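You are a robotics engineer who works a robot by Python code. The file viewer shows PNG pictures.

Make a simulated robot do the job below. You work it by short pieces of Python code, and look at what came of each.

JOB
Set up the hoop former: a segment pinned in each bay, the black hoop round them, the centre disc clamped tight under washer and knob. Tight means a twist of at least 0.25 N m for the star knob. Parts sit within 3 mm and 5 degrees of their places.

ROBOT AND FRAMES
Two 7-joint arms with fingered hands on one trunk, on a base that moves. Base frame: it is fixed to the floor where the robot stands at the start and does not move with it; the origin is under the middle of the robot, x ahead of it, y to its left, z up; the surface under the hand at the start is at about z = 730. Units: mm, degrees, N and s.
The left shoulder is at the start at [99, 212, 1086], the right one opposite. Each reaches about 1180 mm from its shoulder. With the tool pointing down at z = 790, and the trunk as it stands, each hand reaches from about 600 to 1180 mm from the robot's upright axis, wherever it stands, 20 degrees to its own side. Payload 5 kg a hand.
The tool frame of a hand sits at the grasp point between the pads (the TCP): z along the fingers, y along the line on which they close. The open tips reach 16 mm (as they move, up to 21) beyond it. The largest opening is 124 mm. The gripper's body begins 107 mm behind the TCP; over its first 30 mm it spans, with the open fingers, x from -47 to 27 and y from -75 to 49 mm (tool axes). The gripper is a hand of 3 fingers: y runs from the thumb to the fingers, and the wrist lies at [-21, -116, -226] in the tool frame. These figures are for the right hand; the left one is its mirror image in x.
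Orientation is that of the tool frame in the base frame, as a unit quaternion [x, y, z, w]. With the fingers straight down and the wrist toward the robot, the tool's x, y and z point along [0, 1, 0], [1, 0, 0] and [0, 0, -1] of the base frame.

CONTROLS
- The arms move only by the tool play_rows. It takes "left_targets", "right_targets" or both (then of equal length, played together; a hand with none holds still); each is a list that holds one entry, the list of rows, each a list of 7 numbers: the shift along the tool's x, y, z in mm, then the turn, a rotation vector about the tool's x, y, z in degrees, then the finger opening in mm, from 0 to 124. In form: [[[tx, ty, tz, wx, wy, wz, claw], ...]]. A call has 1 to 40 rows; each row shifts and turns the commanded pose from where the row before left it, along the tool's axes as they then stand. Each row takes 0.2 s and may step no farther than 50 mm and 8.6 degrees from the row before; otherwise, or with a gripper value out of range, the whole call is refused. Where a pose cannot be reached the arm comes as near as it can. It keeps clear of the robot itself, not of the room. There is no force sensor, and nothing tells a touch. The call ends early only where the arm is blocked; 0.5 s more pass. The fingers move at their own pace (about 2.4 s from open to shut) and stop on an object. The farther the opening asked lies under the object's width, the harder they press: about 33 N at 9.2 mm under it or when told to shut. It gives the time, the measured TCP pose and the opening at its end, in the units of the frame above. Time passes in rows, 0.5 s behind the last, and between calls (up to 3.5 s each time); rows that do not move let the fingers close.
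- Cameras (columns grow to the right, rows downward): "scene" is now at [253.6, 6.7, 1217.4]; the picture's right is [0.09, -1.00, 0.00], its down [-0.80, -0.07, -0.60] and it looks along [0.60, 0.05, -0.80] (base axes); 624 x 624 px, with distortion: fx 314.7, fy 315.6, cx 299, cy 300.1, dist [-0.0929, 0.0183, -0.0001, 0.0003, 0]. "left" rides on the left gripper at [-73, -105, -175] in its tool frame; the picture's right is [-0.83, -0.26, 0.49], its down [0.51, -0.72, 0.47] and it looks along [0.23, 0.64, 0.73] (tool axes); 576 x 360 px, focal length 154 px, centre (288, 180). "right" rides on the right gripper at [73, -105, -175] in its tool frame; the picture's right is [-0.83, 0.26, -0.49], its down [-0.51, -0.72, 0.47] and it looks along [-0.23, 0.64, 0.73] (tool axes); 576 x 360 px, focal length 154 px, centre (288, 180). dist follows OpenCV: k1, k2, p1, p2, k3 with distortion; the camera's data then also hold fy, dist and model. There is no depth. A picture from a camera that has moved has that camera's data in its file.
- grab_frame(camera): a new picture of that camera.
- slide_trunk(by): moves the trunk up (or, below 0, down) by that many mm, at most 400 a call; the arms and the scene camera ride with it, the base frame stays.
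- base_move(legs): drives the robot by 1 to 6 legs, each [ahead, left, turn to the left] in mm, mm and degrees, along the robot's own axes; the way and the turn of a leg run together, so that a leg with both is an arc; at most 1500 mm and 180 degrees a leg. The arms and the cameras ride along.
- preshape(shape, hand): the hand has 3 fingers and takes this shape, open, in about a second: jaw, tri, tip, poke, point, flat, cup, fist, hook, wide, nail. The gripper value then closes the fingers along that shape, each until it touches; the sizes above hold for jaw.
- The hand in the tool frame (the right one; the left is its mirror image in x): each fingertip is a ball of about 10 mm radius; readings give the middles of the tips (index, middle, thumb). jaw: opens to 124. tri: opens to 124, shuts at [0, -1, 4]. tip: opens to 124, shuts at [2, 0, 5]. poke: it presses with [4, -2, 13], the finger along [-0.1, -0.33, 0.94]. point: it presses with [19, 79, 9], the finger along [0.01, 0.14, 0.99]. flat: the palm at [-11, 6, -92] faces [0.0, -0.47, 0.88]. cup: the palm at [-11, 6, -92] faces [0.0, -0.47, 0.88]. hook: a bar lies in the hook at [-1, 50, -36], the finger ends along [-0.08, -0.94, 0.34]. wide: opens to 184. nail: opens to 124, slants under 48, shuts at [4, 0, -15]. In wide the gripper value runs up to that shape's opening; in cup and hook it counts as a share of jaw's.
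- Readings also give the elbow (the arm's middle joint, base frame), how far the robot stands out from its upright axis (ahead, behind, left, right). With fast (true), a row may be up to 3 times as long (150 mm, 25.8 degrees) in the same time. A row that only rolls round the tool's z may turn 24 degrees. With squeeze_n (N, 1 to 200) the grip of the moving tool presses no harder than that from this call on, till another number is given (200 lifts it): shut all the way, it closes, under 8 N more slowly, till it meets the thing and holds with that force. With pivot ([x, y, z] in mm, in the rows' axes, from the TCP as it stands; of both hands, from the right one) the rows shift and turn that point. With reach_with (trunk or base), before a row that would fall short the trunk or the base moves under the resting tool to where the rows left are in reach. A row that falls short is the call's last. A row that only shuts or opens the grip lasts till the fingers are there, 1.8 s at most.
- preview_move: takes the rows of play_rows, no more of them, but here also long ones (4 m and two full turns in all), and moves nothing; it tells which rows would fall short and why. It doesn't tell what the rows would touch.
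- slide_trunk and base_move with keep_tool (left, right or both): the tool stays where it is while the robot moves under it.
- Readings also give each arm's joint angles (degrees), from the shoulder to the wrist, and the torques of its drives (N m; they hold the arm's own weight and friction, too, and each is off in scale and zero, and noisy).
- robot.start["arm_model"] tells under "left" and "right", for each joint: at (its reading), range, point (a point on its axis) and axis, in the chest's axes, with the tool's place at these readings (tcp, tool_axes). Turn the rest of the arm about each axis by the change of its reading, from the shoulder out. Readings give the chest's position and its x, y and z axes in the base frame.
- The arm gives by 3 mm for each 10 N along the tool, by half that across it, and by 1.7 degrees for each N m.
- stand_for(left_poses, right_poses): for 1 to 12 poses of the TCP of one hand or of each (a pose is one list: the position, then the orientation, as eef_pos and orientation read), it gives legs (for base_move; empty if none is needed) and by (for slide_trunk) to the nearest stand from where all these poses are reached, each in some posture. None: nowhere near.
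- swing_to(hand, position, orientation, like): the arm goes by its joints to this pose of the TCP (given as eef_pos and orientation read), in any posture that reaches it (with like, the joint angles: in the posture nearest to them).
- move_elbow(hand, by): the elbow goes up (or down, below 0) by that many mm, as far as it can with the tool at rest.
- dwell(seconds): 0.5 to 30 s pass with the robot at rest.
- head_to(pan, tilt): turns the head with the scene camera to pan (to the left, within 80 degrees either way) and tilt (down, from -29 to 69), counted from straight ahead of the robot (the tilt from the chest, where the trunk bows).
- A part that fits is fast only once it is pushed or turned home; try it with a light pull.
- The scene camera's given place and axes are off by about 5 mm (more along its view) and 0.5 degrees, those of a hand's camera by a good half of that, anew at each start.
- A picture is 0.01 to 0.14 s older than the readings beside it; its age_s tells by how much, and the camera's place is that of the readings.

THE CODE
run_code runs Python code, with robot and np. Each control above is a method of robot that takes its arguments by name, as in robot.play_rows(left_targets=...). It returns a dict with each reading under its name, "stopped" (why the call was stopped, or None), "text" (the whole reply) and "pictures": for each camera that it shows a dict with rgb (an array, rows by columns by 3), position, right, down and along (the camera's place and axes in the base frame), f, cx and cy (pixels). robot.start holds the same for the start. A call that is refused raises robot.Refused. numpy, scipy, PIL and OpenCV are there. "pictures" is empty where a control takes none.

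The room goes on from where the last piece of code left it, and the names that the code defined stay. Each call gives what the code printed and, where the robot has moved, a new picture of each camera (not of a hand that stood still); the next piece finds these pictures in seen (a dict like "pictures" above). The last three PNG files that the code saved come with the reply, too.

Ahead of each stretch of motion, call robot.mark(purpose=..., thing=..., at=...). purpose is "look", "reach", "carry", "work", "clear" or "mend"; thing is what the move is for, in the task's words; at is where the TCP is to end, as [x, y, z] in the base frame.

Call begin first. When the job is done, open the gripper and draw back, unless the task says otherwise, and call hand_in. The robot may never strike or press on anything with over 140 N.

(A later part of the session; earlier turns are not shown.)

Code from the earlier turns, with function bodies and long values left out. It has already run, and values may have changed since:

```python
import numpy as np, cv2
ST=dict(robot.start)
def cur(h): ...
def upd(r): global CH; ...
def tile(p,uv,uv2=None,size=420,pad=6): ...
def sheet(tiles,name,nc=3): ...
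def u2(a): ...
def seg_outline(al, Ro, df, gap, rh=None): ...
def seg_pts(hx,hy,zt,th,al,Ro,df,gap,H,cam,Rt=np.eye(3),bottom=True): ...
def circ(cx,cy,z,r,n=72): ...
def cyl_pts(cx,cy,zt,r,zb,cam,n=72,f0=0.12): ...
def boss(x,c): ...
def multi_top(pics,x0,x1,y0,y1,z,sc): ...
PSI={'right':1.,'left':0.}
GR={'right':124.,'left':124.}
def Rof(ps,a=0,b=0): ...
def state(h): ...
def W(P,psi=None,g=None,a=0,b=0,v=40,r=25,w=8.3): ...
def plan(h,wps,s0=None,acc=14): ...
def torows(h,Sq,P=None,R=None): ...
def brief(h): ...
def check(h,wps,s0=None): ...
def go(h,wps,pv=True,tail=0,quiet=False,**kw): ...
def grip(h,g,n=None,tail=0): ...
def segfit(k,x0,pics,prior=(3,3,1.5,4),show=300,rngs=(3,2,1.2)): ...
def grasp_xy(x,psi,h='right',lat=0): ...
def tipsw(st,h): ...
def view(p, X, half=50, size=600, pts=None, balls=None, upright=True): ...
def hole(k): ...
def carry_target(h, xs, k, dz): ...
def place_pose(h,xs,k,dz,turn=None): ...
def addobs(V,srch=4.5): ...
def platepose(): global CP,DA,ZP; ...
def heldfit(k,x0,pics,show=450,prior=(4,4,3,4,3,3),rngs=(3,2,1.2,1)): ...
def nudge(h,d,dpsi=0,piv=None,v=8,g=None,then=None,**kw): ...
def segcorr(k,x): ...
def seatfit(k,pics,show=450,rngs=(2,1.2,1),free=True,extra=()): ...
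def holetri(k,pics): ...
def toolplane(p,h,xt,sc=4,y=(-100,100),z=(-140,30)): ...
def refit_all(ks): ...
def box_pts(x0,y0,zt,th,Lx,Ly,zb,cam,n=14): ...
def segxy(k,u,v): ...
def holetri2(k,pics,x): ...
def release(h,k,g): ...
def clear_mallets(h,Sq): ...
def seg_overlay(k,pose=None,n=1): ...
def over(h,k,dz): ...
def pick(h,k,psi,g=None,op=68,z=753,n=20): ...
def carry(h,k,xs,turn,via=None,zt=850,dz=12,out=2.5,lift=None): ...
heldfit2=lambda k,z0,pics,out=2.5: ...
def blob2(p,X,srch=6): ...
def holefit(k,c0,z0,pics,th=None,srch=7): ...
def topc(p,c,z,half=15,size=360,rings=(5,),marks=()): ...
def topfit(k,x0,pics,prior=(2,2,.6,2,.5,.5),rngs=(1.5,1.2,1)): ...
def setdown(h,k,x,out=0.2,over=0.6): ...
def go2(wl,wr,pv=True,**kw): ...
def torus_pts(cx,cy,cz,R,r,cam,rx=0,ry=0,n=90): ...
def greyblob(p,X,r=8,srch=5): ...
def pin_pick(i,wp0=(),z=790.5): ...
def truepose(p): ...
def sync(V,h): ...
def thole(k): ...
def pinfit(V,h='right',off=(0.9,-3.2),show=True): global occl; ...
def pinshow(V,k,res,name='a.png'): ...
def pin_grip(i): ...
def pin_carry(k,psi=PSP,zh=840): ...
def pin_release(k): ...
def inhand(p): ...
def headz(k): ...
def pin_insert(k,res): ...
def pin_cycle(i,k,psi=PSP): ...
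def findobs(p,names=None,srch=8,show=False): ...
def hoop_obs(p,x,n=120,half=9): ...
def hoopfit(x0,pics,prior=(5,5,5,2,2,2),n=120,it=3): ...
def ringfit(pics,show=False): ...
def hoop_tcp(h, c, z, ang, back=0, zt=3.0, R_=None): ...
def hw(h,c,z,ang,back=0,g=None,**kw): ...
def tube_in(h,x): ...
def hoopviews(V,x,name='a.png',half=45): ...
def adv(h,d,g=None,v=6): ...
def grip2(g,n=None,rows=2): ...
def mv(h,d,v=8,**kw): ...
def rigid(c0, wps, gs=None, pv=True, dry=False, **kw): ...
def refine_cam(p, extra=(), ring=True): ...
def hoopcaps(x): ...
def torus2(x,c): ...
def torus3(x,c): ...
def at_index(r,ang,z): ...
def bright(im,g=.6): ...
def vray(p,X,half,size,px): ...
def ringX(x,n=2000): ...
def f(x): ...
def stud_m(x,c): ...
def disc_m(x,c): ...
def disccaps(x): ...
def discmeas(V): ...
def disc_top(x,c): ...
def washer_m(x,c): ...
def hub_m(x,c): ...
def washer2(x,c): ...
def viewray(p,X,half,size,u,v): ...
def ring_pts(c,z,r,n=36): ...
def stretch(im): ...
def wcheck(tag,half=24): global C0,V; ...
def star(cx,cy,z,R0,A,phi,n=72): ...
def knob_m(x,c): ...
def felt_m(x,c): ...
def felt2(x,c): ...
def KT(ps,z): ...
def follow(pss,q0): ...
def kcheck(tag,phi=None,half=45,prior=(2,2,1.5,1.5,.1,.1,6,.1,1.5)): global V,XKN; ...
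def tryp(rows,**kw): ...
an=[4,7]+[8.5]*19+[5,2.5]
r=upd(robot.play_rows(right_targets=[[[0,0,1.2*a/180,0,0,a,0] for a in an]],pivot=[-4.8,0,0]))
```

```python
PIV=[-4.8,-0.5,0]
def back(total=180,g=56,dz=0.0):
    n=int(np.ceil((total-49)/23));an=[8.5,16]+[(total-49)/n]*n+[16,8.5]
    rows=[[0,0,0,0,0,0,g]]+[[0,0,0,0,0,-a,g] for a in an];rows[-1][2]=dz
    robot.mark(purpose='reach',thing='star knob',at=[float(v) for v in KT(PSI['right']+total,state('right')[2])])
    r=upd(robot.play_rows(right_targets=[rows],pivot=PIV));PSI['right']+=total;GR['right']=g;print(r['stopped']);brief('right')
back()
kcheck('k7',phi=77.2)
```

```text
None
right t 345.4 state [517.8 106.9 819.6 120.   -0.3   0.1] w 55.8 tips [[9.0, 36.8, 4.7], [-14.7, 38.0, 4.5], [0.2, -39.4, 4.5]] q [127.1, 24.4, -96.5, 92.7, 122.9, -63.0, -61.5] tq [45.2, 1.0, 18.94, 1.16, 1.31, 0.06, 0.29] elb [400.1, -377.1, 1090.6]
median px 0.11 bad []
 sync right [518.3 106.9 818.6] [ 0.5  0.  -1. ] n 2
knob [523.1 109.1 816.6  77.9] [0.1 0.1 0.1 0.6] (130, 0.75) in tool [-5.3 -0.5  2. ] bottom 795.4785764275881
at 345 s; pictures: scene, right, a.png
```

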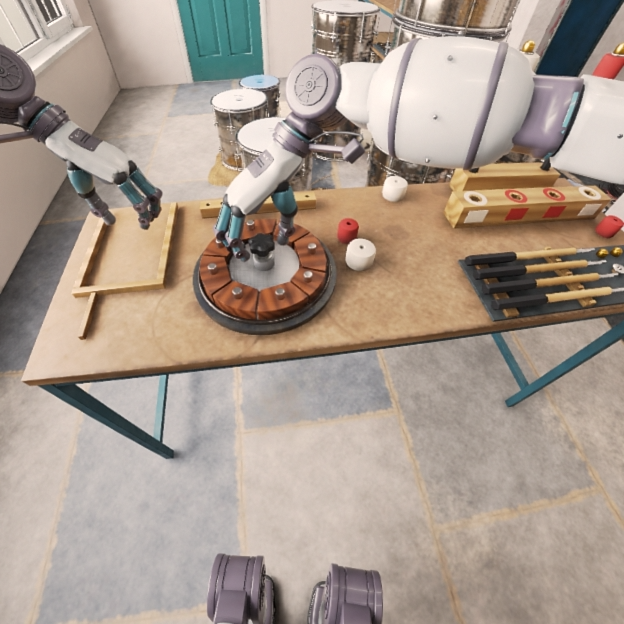

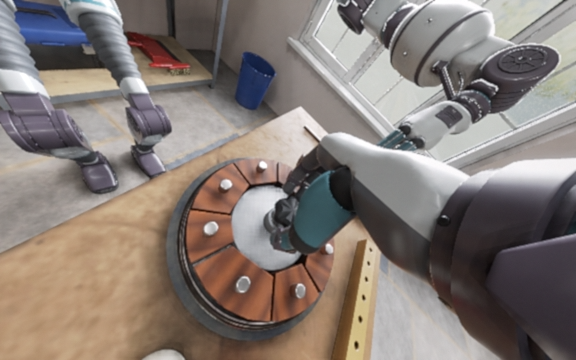

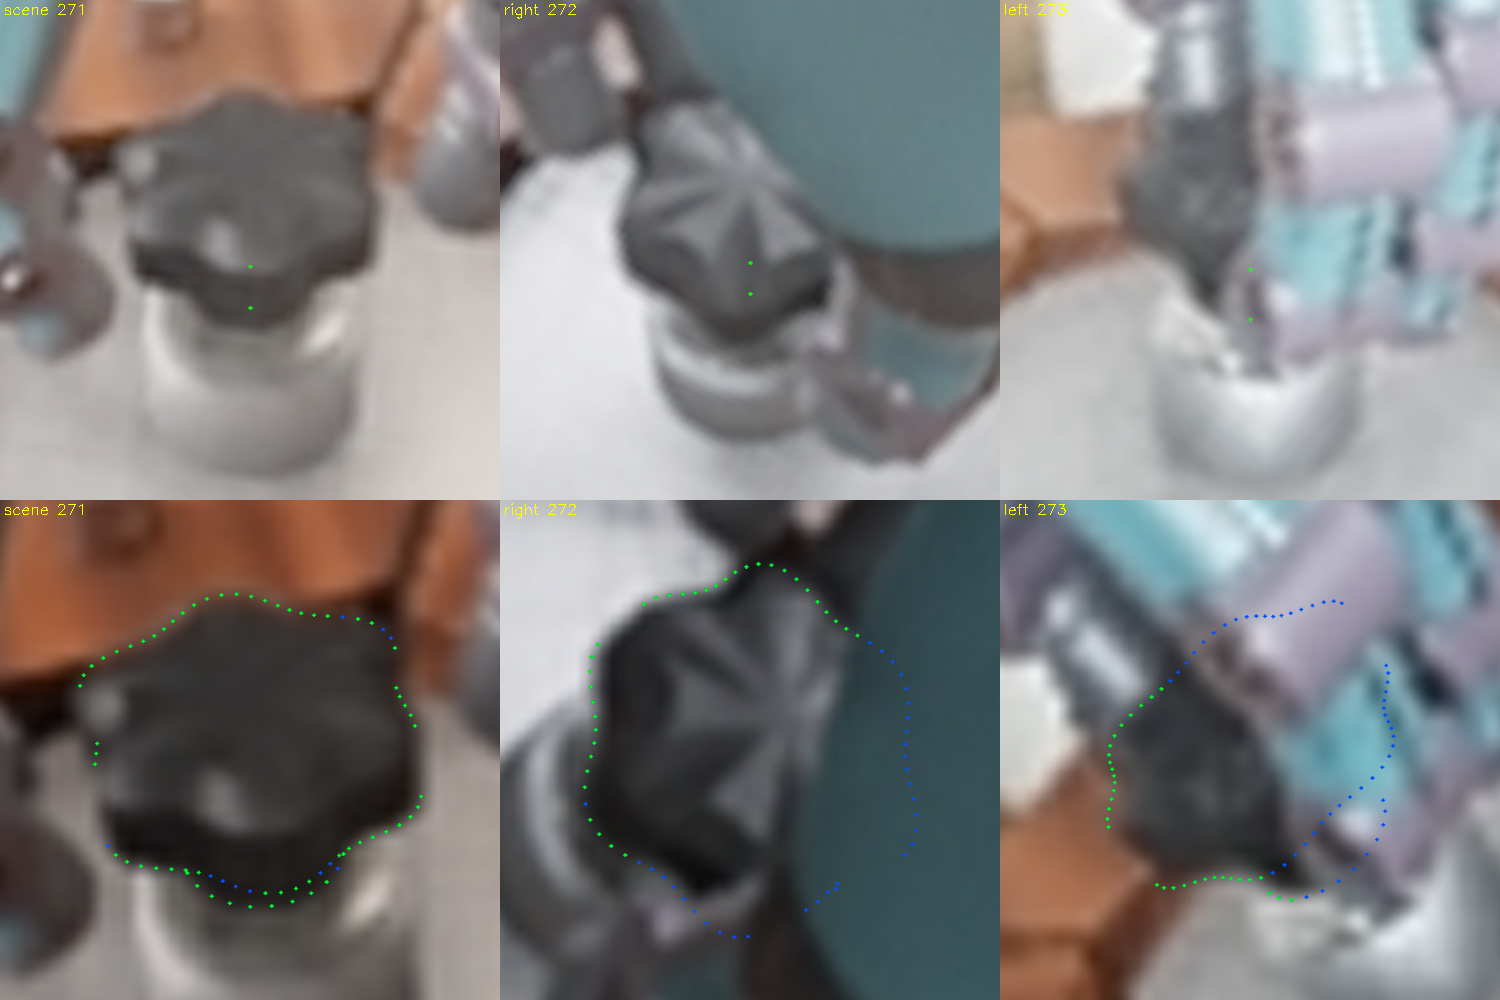

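```python
def stroke(total=180,corr=(0,0,0),dpsi=0,n_=20,peak=23):
    n=int(np.ceil((total-49)/peak));an=[8.5,16]+[(total-49)/n]*n+[16,8.5]
    rows=[[corr[0],corr[1],corr[2],0,0,-dpsi,48],[0,0,0,0,0,0,0]]+[[0,0,0,0,0,a,0] for a in an];rows[2][2]=0.4*total/180;rows[-1][2]=0.35*total/180
    robot.mark(purpose='work',thing='star knob',at=[float(v) for v in KT(PSI['right']-total,state('right')[2]-corr[2]-.75)])
    r=upd(robot.play_rows(right_targets=[rows],pivot=PIV,squeeze_n=n_));PSI['right']+=dpsi-total;GR['right']=0;print(r['stopped']);brief('right')
def corr():
    P,R=cur('right');k=R.T@(XKN[:3]-P);d=(XKN[3]-state('right')[3]+42.7+30)%60-30
    return tuple(float(v) for v in k-[-4.8,-0.3,4.4]),float(d)
PIV=[-4.8,-0.3,0]
c,d=corr();print(c,d)
stroke(corr=c,dpsi=0)
kcheck('k8')
```

```text
(-0.49490054928463945, -0.2230028688568963, -2.3782563854135366) 0.5519898163726964
None
right t 349.7 state [529.  110.8 819.9 -60.    0.2   0.5] w 37.2 tips [[9.2, 23.9, 3.4], [-15.6, 26.2, 4.3], [-2.3, -31.1, 2.9]] q [138.7, 5.5, -107.6, 99.8, 81.9, -104.2, 151.5] tq [46.34, 5.42, 17.67, -4.23, -2.92, -1.55, 0.73] elb [420.9, -224.1, 1176.6]
median px 0.11 bad []
 sync right [528.6 110.  820.2] [-0.4 -0.8  0.3] n 5
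knob [523.1 108.7 815.8 -99.9] [0.1 0.1 0.1 0.6] (109, 0.85) in tool [-5.5 -1.6  4.4] bottom 794.7434452101064
at 350 s; pictures: scene, right, a.png
```

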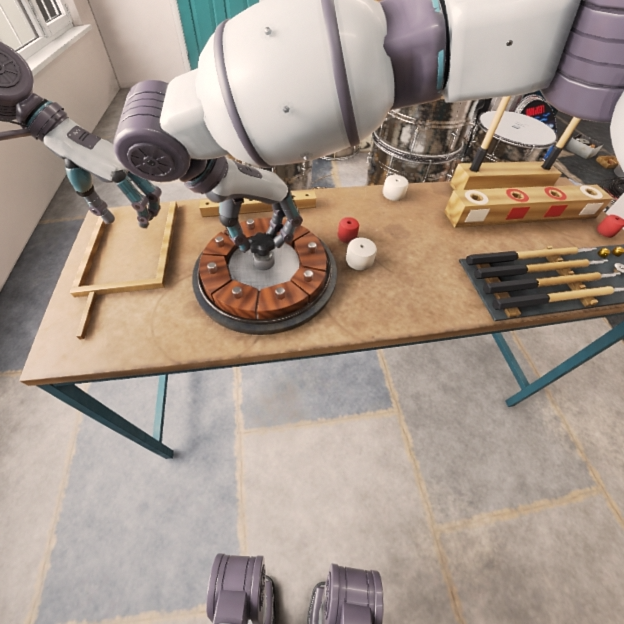

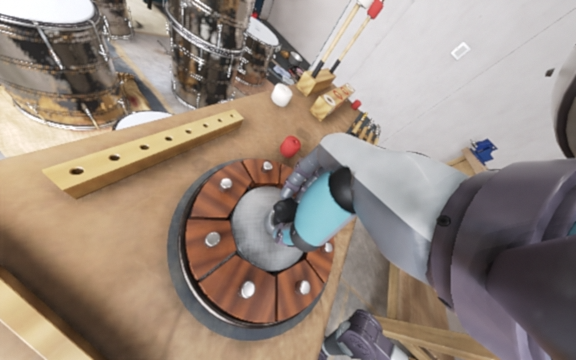

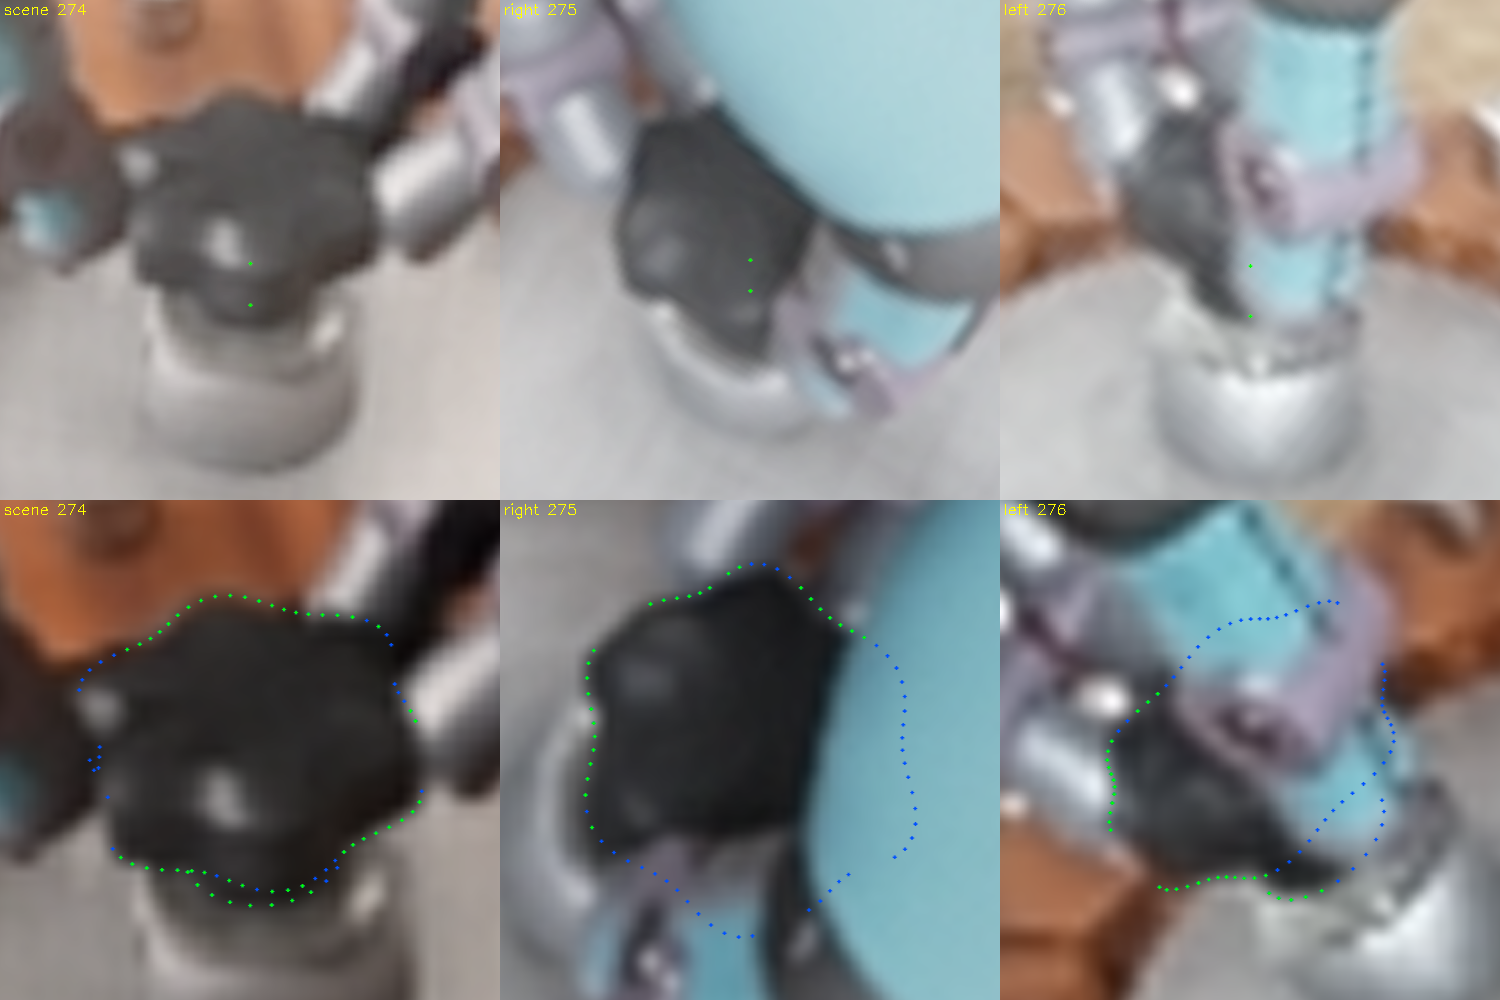

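```python
PIV=[-4.8,-0.3,0]
back()
kcheck('k9',phi=79)
c,d=corr();print(c,d)
PIV=[-4.6,0.3,0]
assert max(abs(np.array(c)))<3 and abs(d)<6
stroke(corr=c,dpsi=0,peak=19)
kcheck('k10')
```

```text
None
right t 353.9 state [520.9 107.5 819.8 120.3  -0.4  -0.2] w 56.0 tips [[7.6, 37.4, 4.7], [-14.7, 36.8, 5.4], [0.9, -39.4, 3.1]] q [127.3, 24.5, -96.3, 92.8, 123.0, -62.9, -61.7] tq [45.36, 1.05, 19.25, 0.28, 1.16, 0.0, 0.37] elb [397.8, -377.5, 1090.1]
median px 0.11 bad []
 sync right [519.7 107.6 820.5] [-1.2  0.1  0.7] n 2
knob [523.  109.3 815.9  79.5] [0.1 0.1 0.1 0.6] (127, 0.76) in tool [-3.6 -0.2  4.6] bottom 794.8483173348718
(1.199530261588527, 0.12094064566163273, 0.1666730786699313) 2.072673127628775
None
right t 358.2 state [528.1 112.1 818.6 -59.6   0.1   0.3] w 36.4 tips [[9.0, 26.5, 5.5], [-16.4, 28.4, 5.9], [0.2, -30.1, 3.6]] q [137.6, 5.3, -107.1, 99.5, 81.0, -105.1, 151.2] tq [43.12, 3.61, 19.17, -0.77, -0.08, -1.55, 0.44] elb [421.9, -223.1, 1170.5]
median px 0.11 bad []
 sync right [528.2 110.7 819.6] [ 0.1 -1.4  1. ] n 4
knob [ 522.6  108.9  815.3 -100.1] [0.1 0.1 0.2 0.7] (109, 0.86) in tool [-5.7 -1.3  4.3] bottom 794.1697492390822
at 358 s; pictures: scene, a.png
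```

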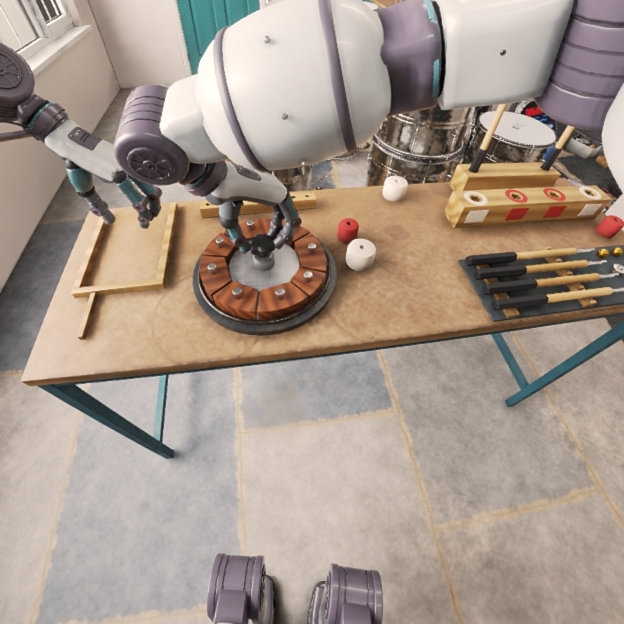

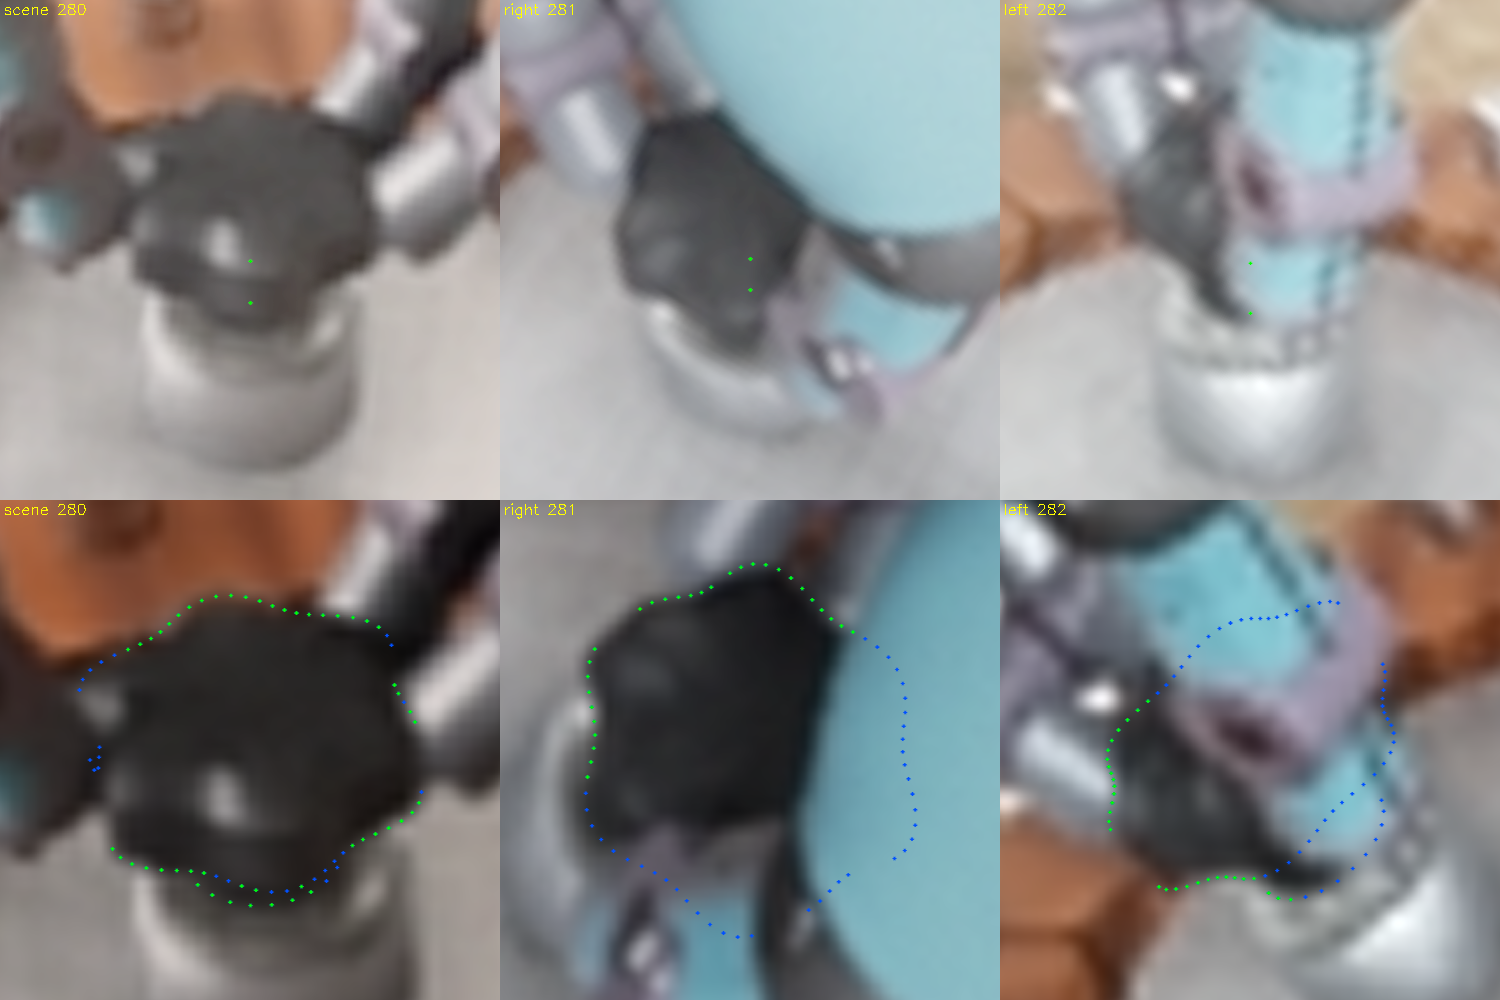

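```python
HIST=[]
def cycle(tag,total=180,peak=19,n_=20):
    global PIV
    PIV=[-4.8,-0.3,0];back(180)
    kcheck(tag+'a',phi=XKN[3]+180);z0=XKN[2];p0=XKN[3]
    c,d=corr();print(c,d);assert max(abs(np.array(c)))<3 and abs(d)<8
    PIV=[-4.6,0.3,0];stroke(total,corr=c,dpsi=0,peak=peak,n_=n_)
    kcheck(tag+'b',phi=p0-total);HIST.append((z0,p0,XKN[2],XKN[3]));print('>>',HIST[-1])
    return abs(XKN[3]-(p0-total))<4 and XKN[2]<z0-0.3
for i in range(3):
    if not cycle('k1%d'%i): print('stop');break
```

```text
None
right t 362.4 state [518.1 108.1 820.6 120.3  -0.4  -0.3] w 56.5 tips [[8.6, 37.9, 4.9], [-15.9, 36.9, 5.4], [0.4, -39.2, 2.8]] q [127.1, 24.5, -96.2, 93.1, 122.7, -62.8, -61.4] tq [46.09, 1.25, 19.13, 0.96, 1.38, 0.17, 0.27] elb [398.2, -377.0, 1088.8]
median px 0.11 bad []
 sync right [517.4 107.7 819.7] [-0.7 -0.4 -0.9] n 2
knob [522.9 108.8 815.   81.1] [0.1 0.1 0.1 0.7] (120, 0.68) in tool [-5.3 -1.9  4.7] bottom 793.9320129530995
(-0.4695599384052178, -1.6093665691087722, 0.31149161528776315) 3.6344682068030494
None
right t 366.5 state [526.8 112.8 818.8 -59.7   0.1   0.5] w 38.1 tips [[8.2, 26.2, 4.5], [-16.0, 28.1, 4.0], [0.5, -30.0, 3.4]] q [138.1, 5.4, -107.2, 99.8, 81.4, -104.8, 151.4] tq [45.85, 5.6, 18.19, -2.23, -1.23, -1.72, 0.74] elb [419.8, -223.9, 1174.1]
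median px 0.11 bad []
 sync right [527.5 110.9 818.8] [ 0.7 -1.9 -0. ] n 5
knob [ 522.8  108.8  814.5 -100. ] [0.1 0.2 0.1 0.6] (102, 0.92) in tool [-5.2 -0.5  4.2] bottom 793.4127013552514
>> (np.float64(815.0320129530995), np.float64(81.11946845251823), np.float64(814.5127013552515), np.float64(-99.99785981442808))
None
right t 370.7 state [517.4 108.5 818.5 120.4  -0.2  -0.4] w 56.0 tips [[8.5, 37.8, 5.1], [-15.3, 37.3, 3.8], [0.2, -39.2, 3.1]] q [127.6, 24.4, -96.7, 93.1, 123.1, -62.6, -61.7] tq [47.25, 3.06, 19.73, 0.42, 0.88, 0.06, 0.61] elb [400.9, -378.0, 1091.0]
median px 0.11 bad []
 sync right [517.6 108.  818.9] [ 0.2 -0.5  0.4] n 2
knob [523.  109.  814.7  80.4] [0.1 0.1 0.1 0.7] (121, 0.72) in tool [-5.2 -1.9  4.2] bottom 793.635717049786
(-0.36592825541068486, -1.5685490291518458, -0.23599434852072054) 2.7516835845990357
None
right t 374.8 state [527.1 111.2 817.7 -60.1  -0.1   0.3] w 37.1 tips [[8.6, 25.8, 4.8], [-16.1, 28.7, 5.7], [0.8, -30.0, 2.6]] q [136.6, 5.6, -106.1, 99.4, 80.3, -106.3, 151.5] tq [44.46, 5.72, 16.03, -0.46, 0.15, -2.54, 0.13] elb [421.6, -224.4, 1162.3]
median px 0.11 bad []
 sync right [527.5 110.5 818.6] [ 0.4 -0.7  0.9] n 4
knob [ 522.8  108.7  813.6 -102. ] [0.1 0.2 0.2 0.7] (100, 0.8) in tool [-5.  -0.8  5. ] bottom 792.4596913292082
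>> (np.float64(814.735717049786), np.float64(80.36980819638651), np.float64(813.5596913292082), np.float64(-101.95730560610356))
None
right t 378.9 state [518.2 105.7 817.1 120.4  -0.4  -0.2] w 55.5 tips [[8.0, 37.7, 5.4], [-15.7, 36.3, 4.9], [0.4, -39.1, 4.2]] q [124.9, 24.8, -93.6, 93.1, 120.6, -64.4, -60.6] tq [45.79, 0.63, 19.0, 1.86, 1.26, 0.16, 0.27] elb [395.5, -381.4, 1076.8]
median px 0.11 bad []
 sync right [517.2 106.1 818.1] [-1.   0.4  1. ] n 2
knob [522.8 108.6 814.   79.4] [0.1 0.1 0.1 0.7] (121, 0.77) in tool [-6.1 -0.7  4.2] bottom 792.8643370562795
(-1.3351396323121731, -0.38766631756540854, -0.202193064166309) 1.9399788366257837
None
right t 382.8 state [528.1 112.6 817.2 -59.9  -0.1   0.2] w 35.3 tips [[7.5, 26.1, 5.5], [-16.0, 28.4, 5.7], [-0.7, -30.4, 3.4]] q [136.7, 5.4, -106.6, 99.4, 80.3, -105.5, 151.2] tq [47.7, 4.54, 18.38, -3.12, -1.7, -1.37, 0.42] elb [421.8, -226.3, 1168.4]
median px 0.11 bad []
 sync right [528.2 111.6 818. ] [ 0.1 -1.   0.8] n 5
knob [ 522.9  109.1  812.9 -100.4] [0.1 0.2 0.2 0.7] (96, 0.86) in tool [-5.8 -0.6  5.1] bottom 791.8450436000429
>> (np.float64(813.9643370562795), np.float64(79.41373091139256), np.float64(812.9450436000429), np.float64(-100.38385345956515))
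at 383 s; pictures: scene, a.png
```

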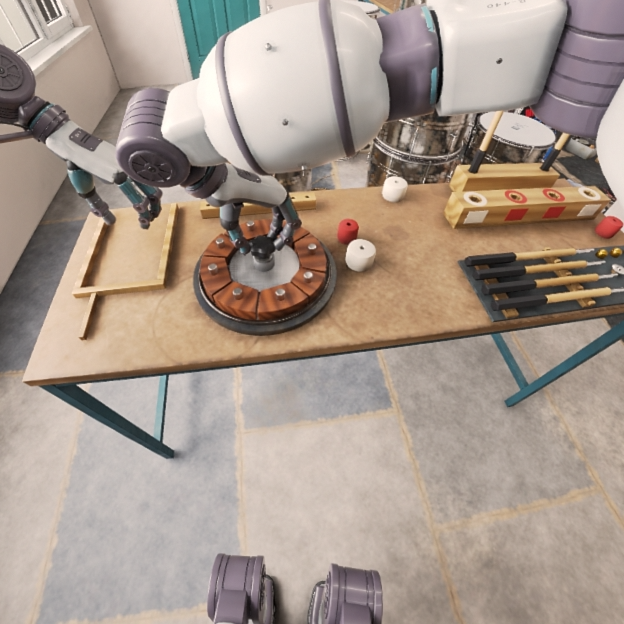

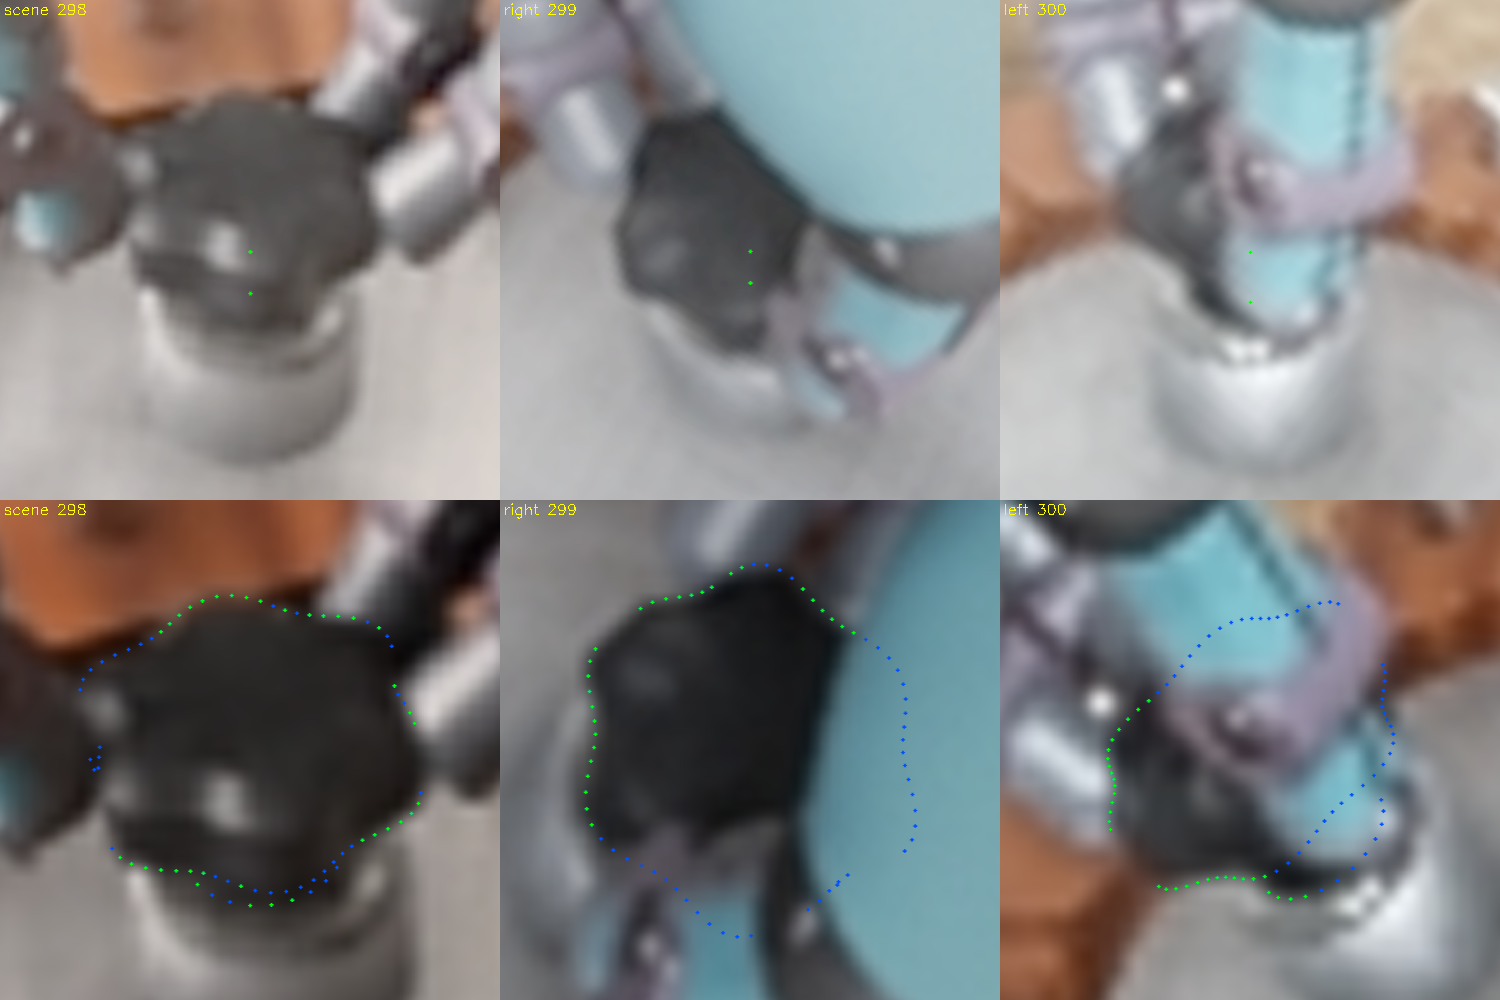

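```python
print(cycle('k20',peak=15))
```

```text
None
right t 387.0 state [518.5 107.9 816.8 120.3  -0.1  -0.5] w 56.6 tips [[9.7, 37.8, 5.6], [-15.4, 38.7, 5.2], [1.0, -39.1, 3.5]] q [125.3, 24.6, -94.2, 93.0, 120.6, -64.0, -60.7] tq [46.31, 1.25, 18.84, 1.66, 1.22, 0.1, 0.41] elb [400.6, -377.0, 1079.0]
median px 0.11 bad []
 sync right [518.  107.8 817. ] [-0.5 -0.1  0.2] n 2
knob [522.9 108.8 813.3  80.7] [0.1 0.1 0.1 0.7] (118, 0.75) in tool [-4.7 -1.6  3.8] bottom 792.2005871816152
(0.05159837971678449, -1.2640852805258336, -0.6207057417056308) 3.283279527804737
None
right t 391.6 state [527.7 111.  817.6 -60.    0.1   0.1] w 35.9 tips [[9.2, 25.8, 4.7], [-15.5, 27.7, 5.9], [-0.1, -29.4, 2.3]] q [137.5, 5.2, -107.3, 99.2, 81.2, -104.9, 151.3] tq [41.64, 4.1, 14.98, -1.1, 0.53, -1.26, 0.14] elb [422.3, -224.3, 1170.1]
median px 0.11 bad []
 sync right [527.5 110.7 816.8] [-0.2 -0.3 -0.8] n 5
knob [522.6 109.  812.2 -99.6] [0.1 0.2 0.2 0.7] (101, 0.78) in tool [-5.2 -1.   4.7] bottom 791.0611533949466
>> (np.float64(813.3005871816152), np.float64(80.7380425235186), np.float64(812.1611533949466), np.float64(-99.62695149817024))
True
at 392 s; pictures: scene, a.png
```

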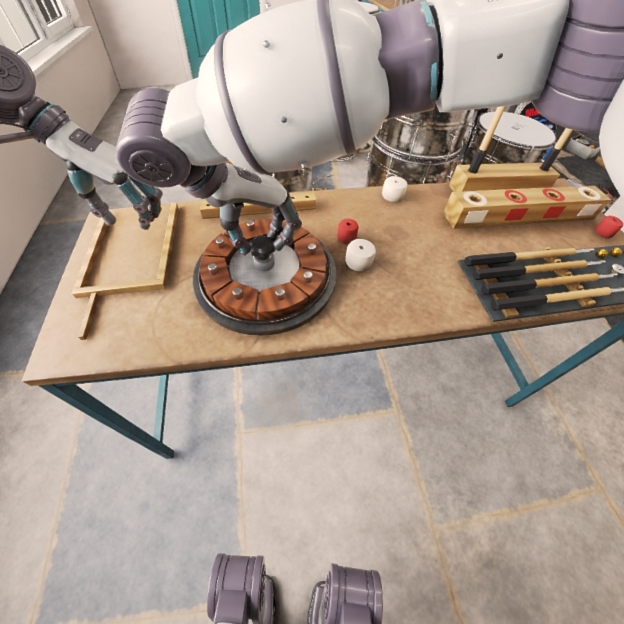

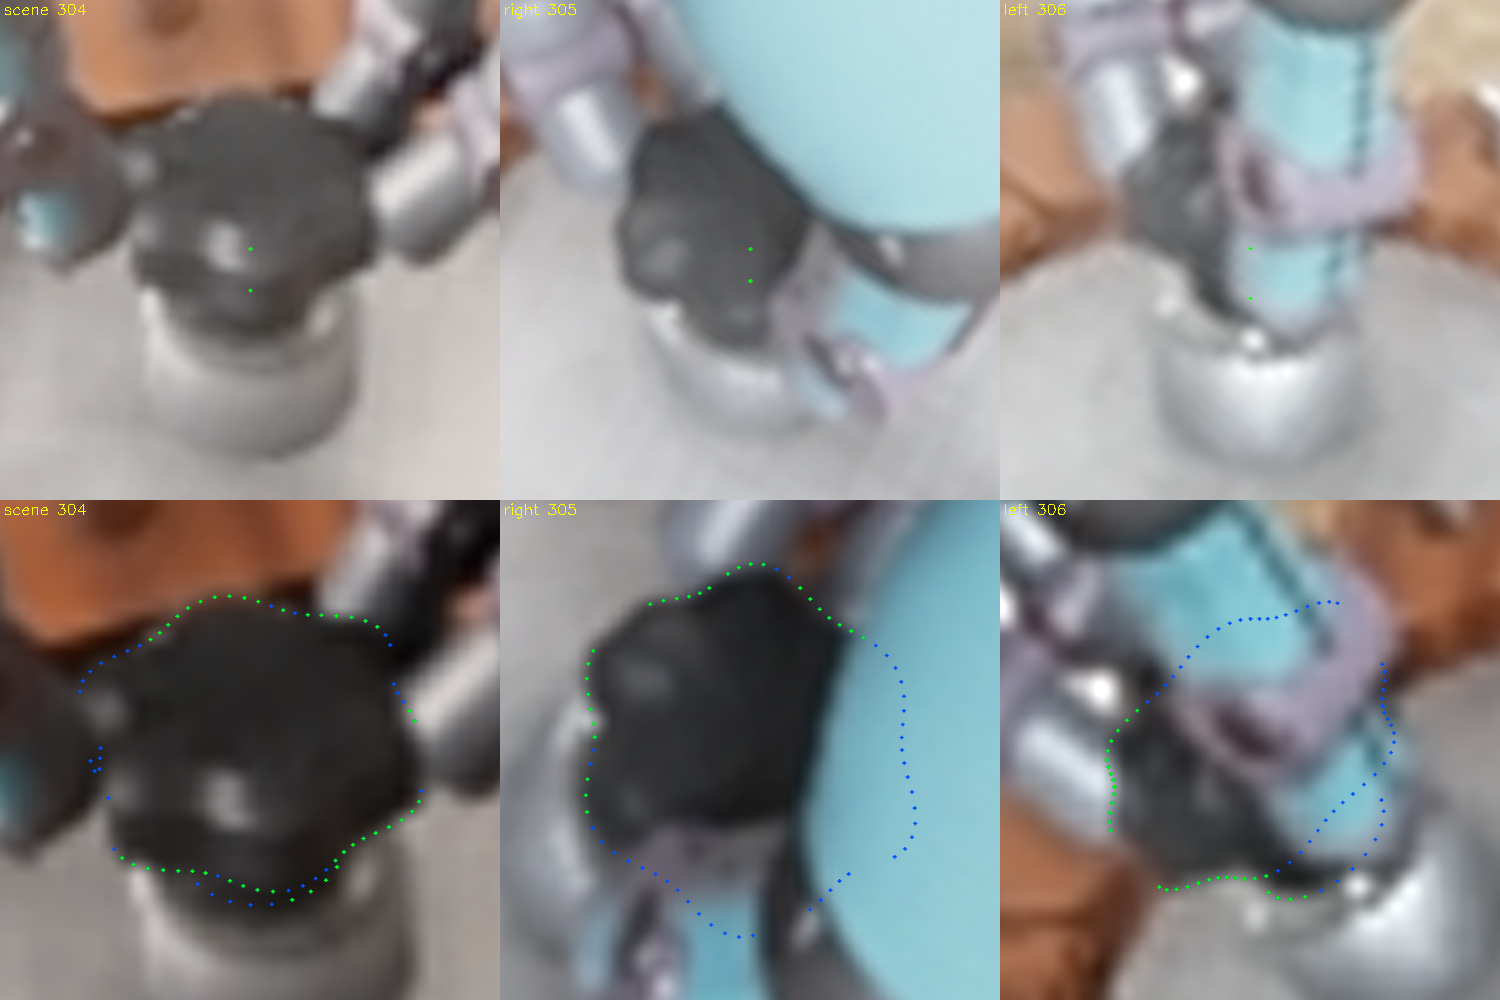

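```python
PIV=[-4.8,-0.3,0];back(180)
kcheck('k21a',phi=XKN[3]+180)
c,d=corr();print(c,d);assert max(abs(np.array(c)))<3 and abs(d)<8
PIV=[-4.6,0.3,0]
REL=[]
def seg(ang,first=None,tag='kt',rate=8.5):
    n=int(np.ceil(abs(ang)/rate));rows=[[0,0,0.75*ang/n/180,0,0,ang/n,0]]*n
    if first is not None: rows=[[*first,0,0,0,48],[0,0,0,0,0,0,0]]+rows
    p0=XKN[3];ps0=state('right')[3]
    robot.mark(purpose='work',thing='star knob',at=[float(v) for v in KT(PSI['right']-ang,state('right')[2])])
    r=upd(robot.play_rows(right_targets=[rows],pivot=PIV,squeeze_n=30));PSI['right']-=ang;GR['right']=0;brief('right');ps=state('right')[3]
    kcheck(tag,phi=p0-ang+2);REL.append((PSI['right'],ps,XKN[3]-ps,XKN[2]));print('>> cmd %.1f meas %.1f knob turned %.1f rel %.1f z %.2f'%(PSI['right'],ps,p0-XKN[3],XKN[3]-ps,XKN[2]),r['stopped'])
    return abs(p0-XKN[3]-ang)<3.5
ok=seg(45,first=c)
for i in range(3):
    if not ok: break
    ok=seg(45)
```

```text
None
right t 395.7 state [518.9 107.1 818.2 120.   -0.4  -0.2] w 55.8 tips [[7.9, 38.2, 5.2], [-14.5, 38.1, 4.3], [-0.6, -39.1, 3.0]] q [126.2, 24.6, -95.0, 93.1, 121.8, -63.5, -60.9] tq [47.34, 2.09, 18.56, 1.13, 1.16, 0.06, 0.45] elb [401.7, -378.4, 1082.0]
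median px 0.11 bad []
 sync right [517.  107.9 818.4] [-1.9  0.8  0.2] n 2
knob [522.7 108.8 812.8  80.1] [0.1 0.1 0.1 0.7] (124, 0.65) in tool [-5.3 -2.2  5.6] bottom 791.7263582369835
(-0.5475359532223871, -1.8574305996414509, 1.1732428668392556) 2.687075817190447
right t 398.6 state [518.4 109.6 814.4  75.1  -0.3   0.4] w 36.5 tips [[8.8, 25.5, 3.8], [-16.2, 27.7, 4.2], [2.0, -29.5, 2.8]] q [137.4, 28.9, -109.7, 108.1, 94.3, -36.3, 2.3] tq [48.79, 2.1, 19.97, -4.26, -0.6, 1.22, 0.32] elb [382.7, -413.7, 1160.2]
median px 0.11 bad []
 sync right [518.  110.4 815.6] [-0.4  0.8  1.2] n 2
knob [522.6 109.2 812.6  36.8] [0.2 0.2 0.2 0.9] (66, 0.7) in tool [-4.8  0.1  3. ] bottom 791.451700799608
>> cmd 75.0 meas 75.1 knob turned 43.3 rel -38.2 z 812.55 None
right t 400.3 state [520.8 113.4 815.9  30.   -0.3   0.7] w 35.2 tips [[9.3, 26.5, 4.4], [-16.2, 27.7, 4.2], [1.9, -28.9, 3.0]] q [140.3, 24.8, -111.1, 117.0, 56.4, -55.8, 77.1] tq [45.18, 5.22, 16.55, -4.44, -1.58, -1.48, 0.07] elb [387.0, -382.6, 1184.1]
median px 0.11 bad []
 sync right [520.5 113.8 815.1] [-0.3  0.4 -0.8] n 2
knob [521.8 108.9 811.8 -12.8] [0.2 0.1 0.2 0.8] (93, 0.71) in tool [-5.  -1.3  3.2] bottom 790.70802864905
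>> cmd 30.0 meas 30.0 knob turned 49.6 rel -42.8 z 811.81 None
at 400 s; pictures: scene, right, a.png
```

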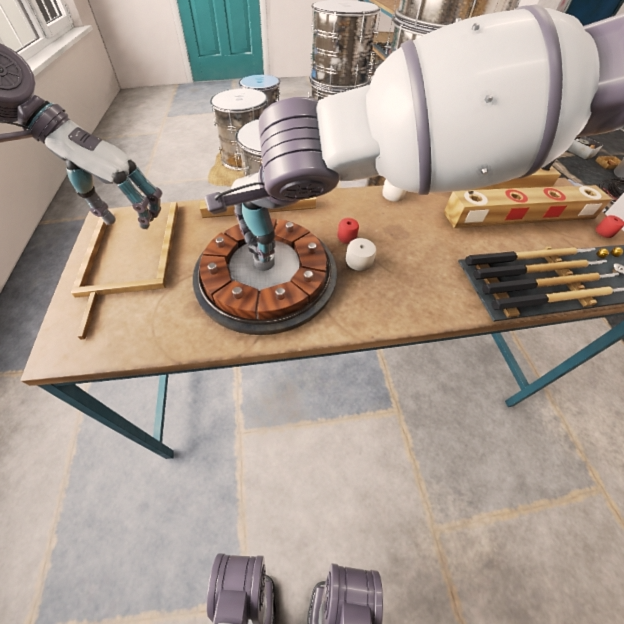

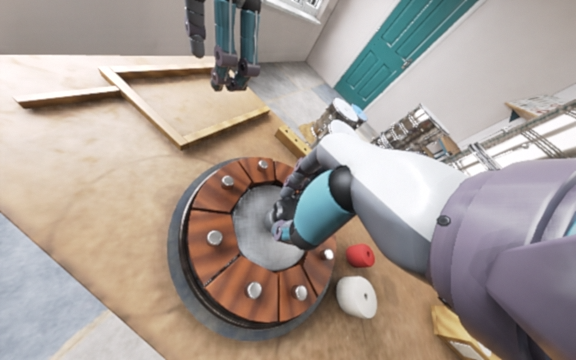

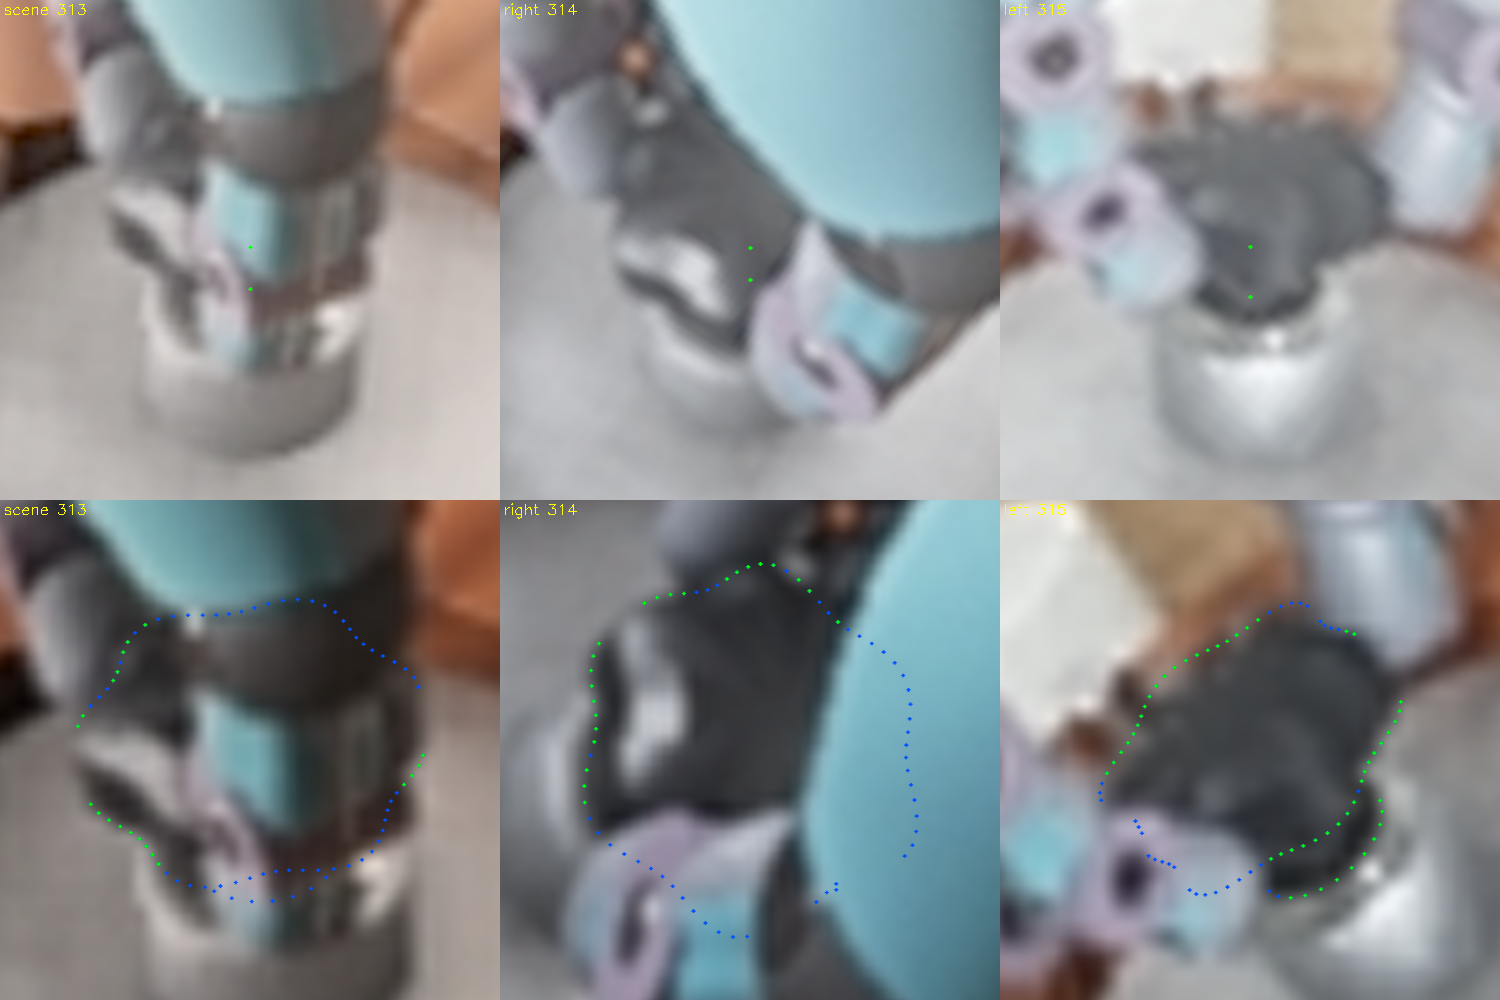

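```python
for i in range(2):
    seg(45)
    if REL[-1][2]>-36 or REL[-1][1]-REL[-1][0]>0.7: break
```

```text
right t 401.9 state [525.  114.6 814.7 -14.9  -0.3   0.5] w 34.5 tips [[9.0, 24.8, 4.6], [-16.2, 27.7, 4.2], [1.2, -29.6, 3.1]] q [139.0, 14.5, -108.4, 113.3, 61.0, -86.8, 117.7] tq [44.78, 6.3, 15.52, -3.5, -1.62, -2.31, 0.29] elb [412.6, -297.1, 1180.9]
median px 0.11 bad []
 sync right [524.9 114.4 814.8] [-0.1 -0.2  0.1] n 4
knob [522.6 108.6 811.  -50.4] [0.2 0.2 0.2 0.8] (102, 0.76) in tool [-6.3 -0.7  3.8] bottom 789.9026375642784
>> cmd -15.0 meas -14.9 knob turned 37.6 rel -35.5 z 811.00 None
at 402 s; pictures: scene, right, a.png
```

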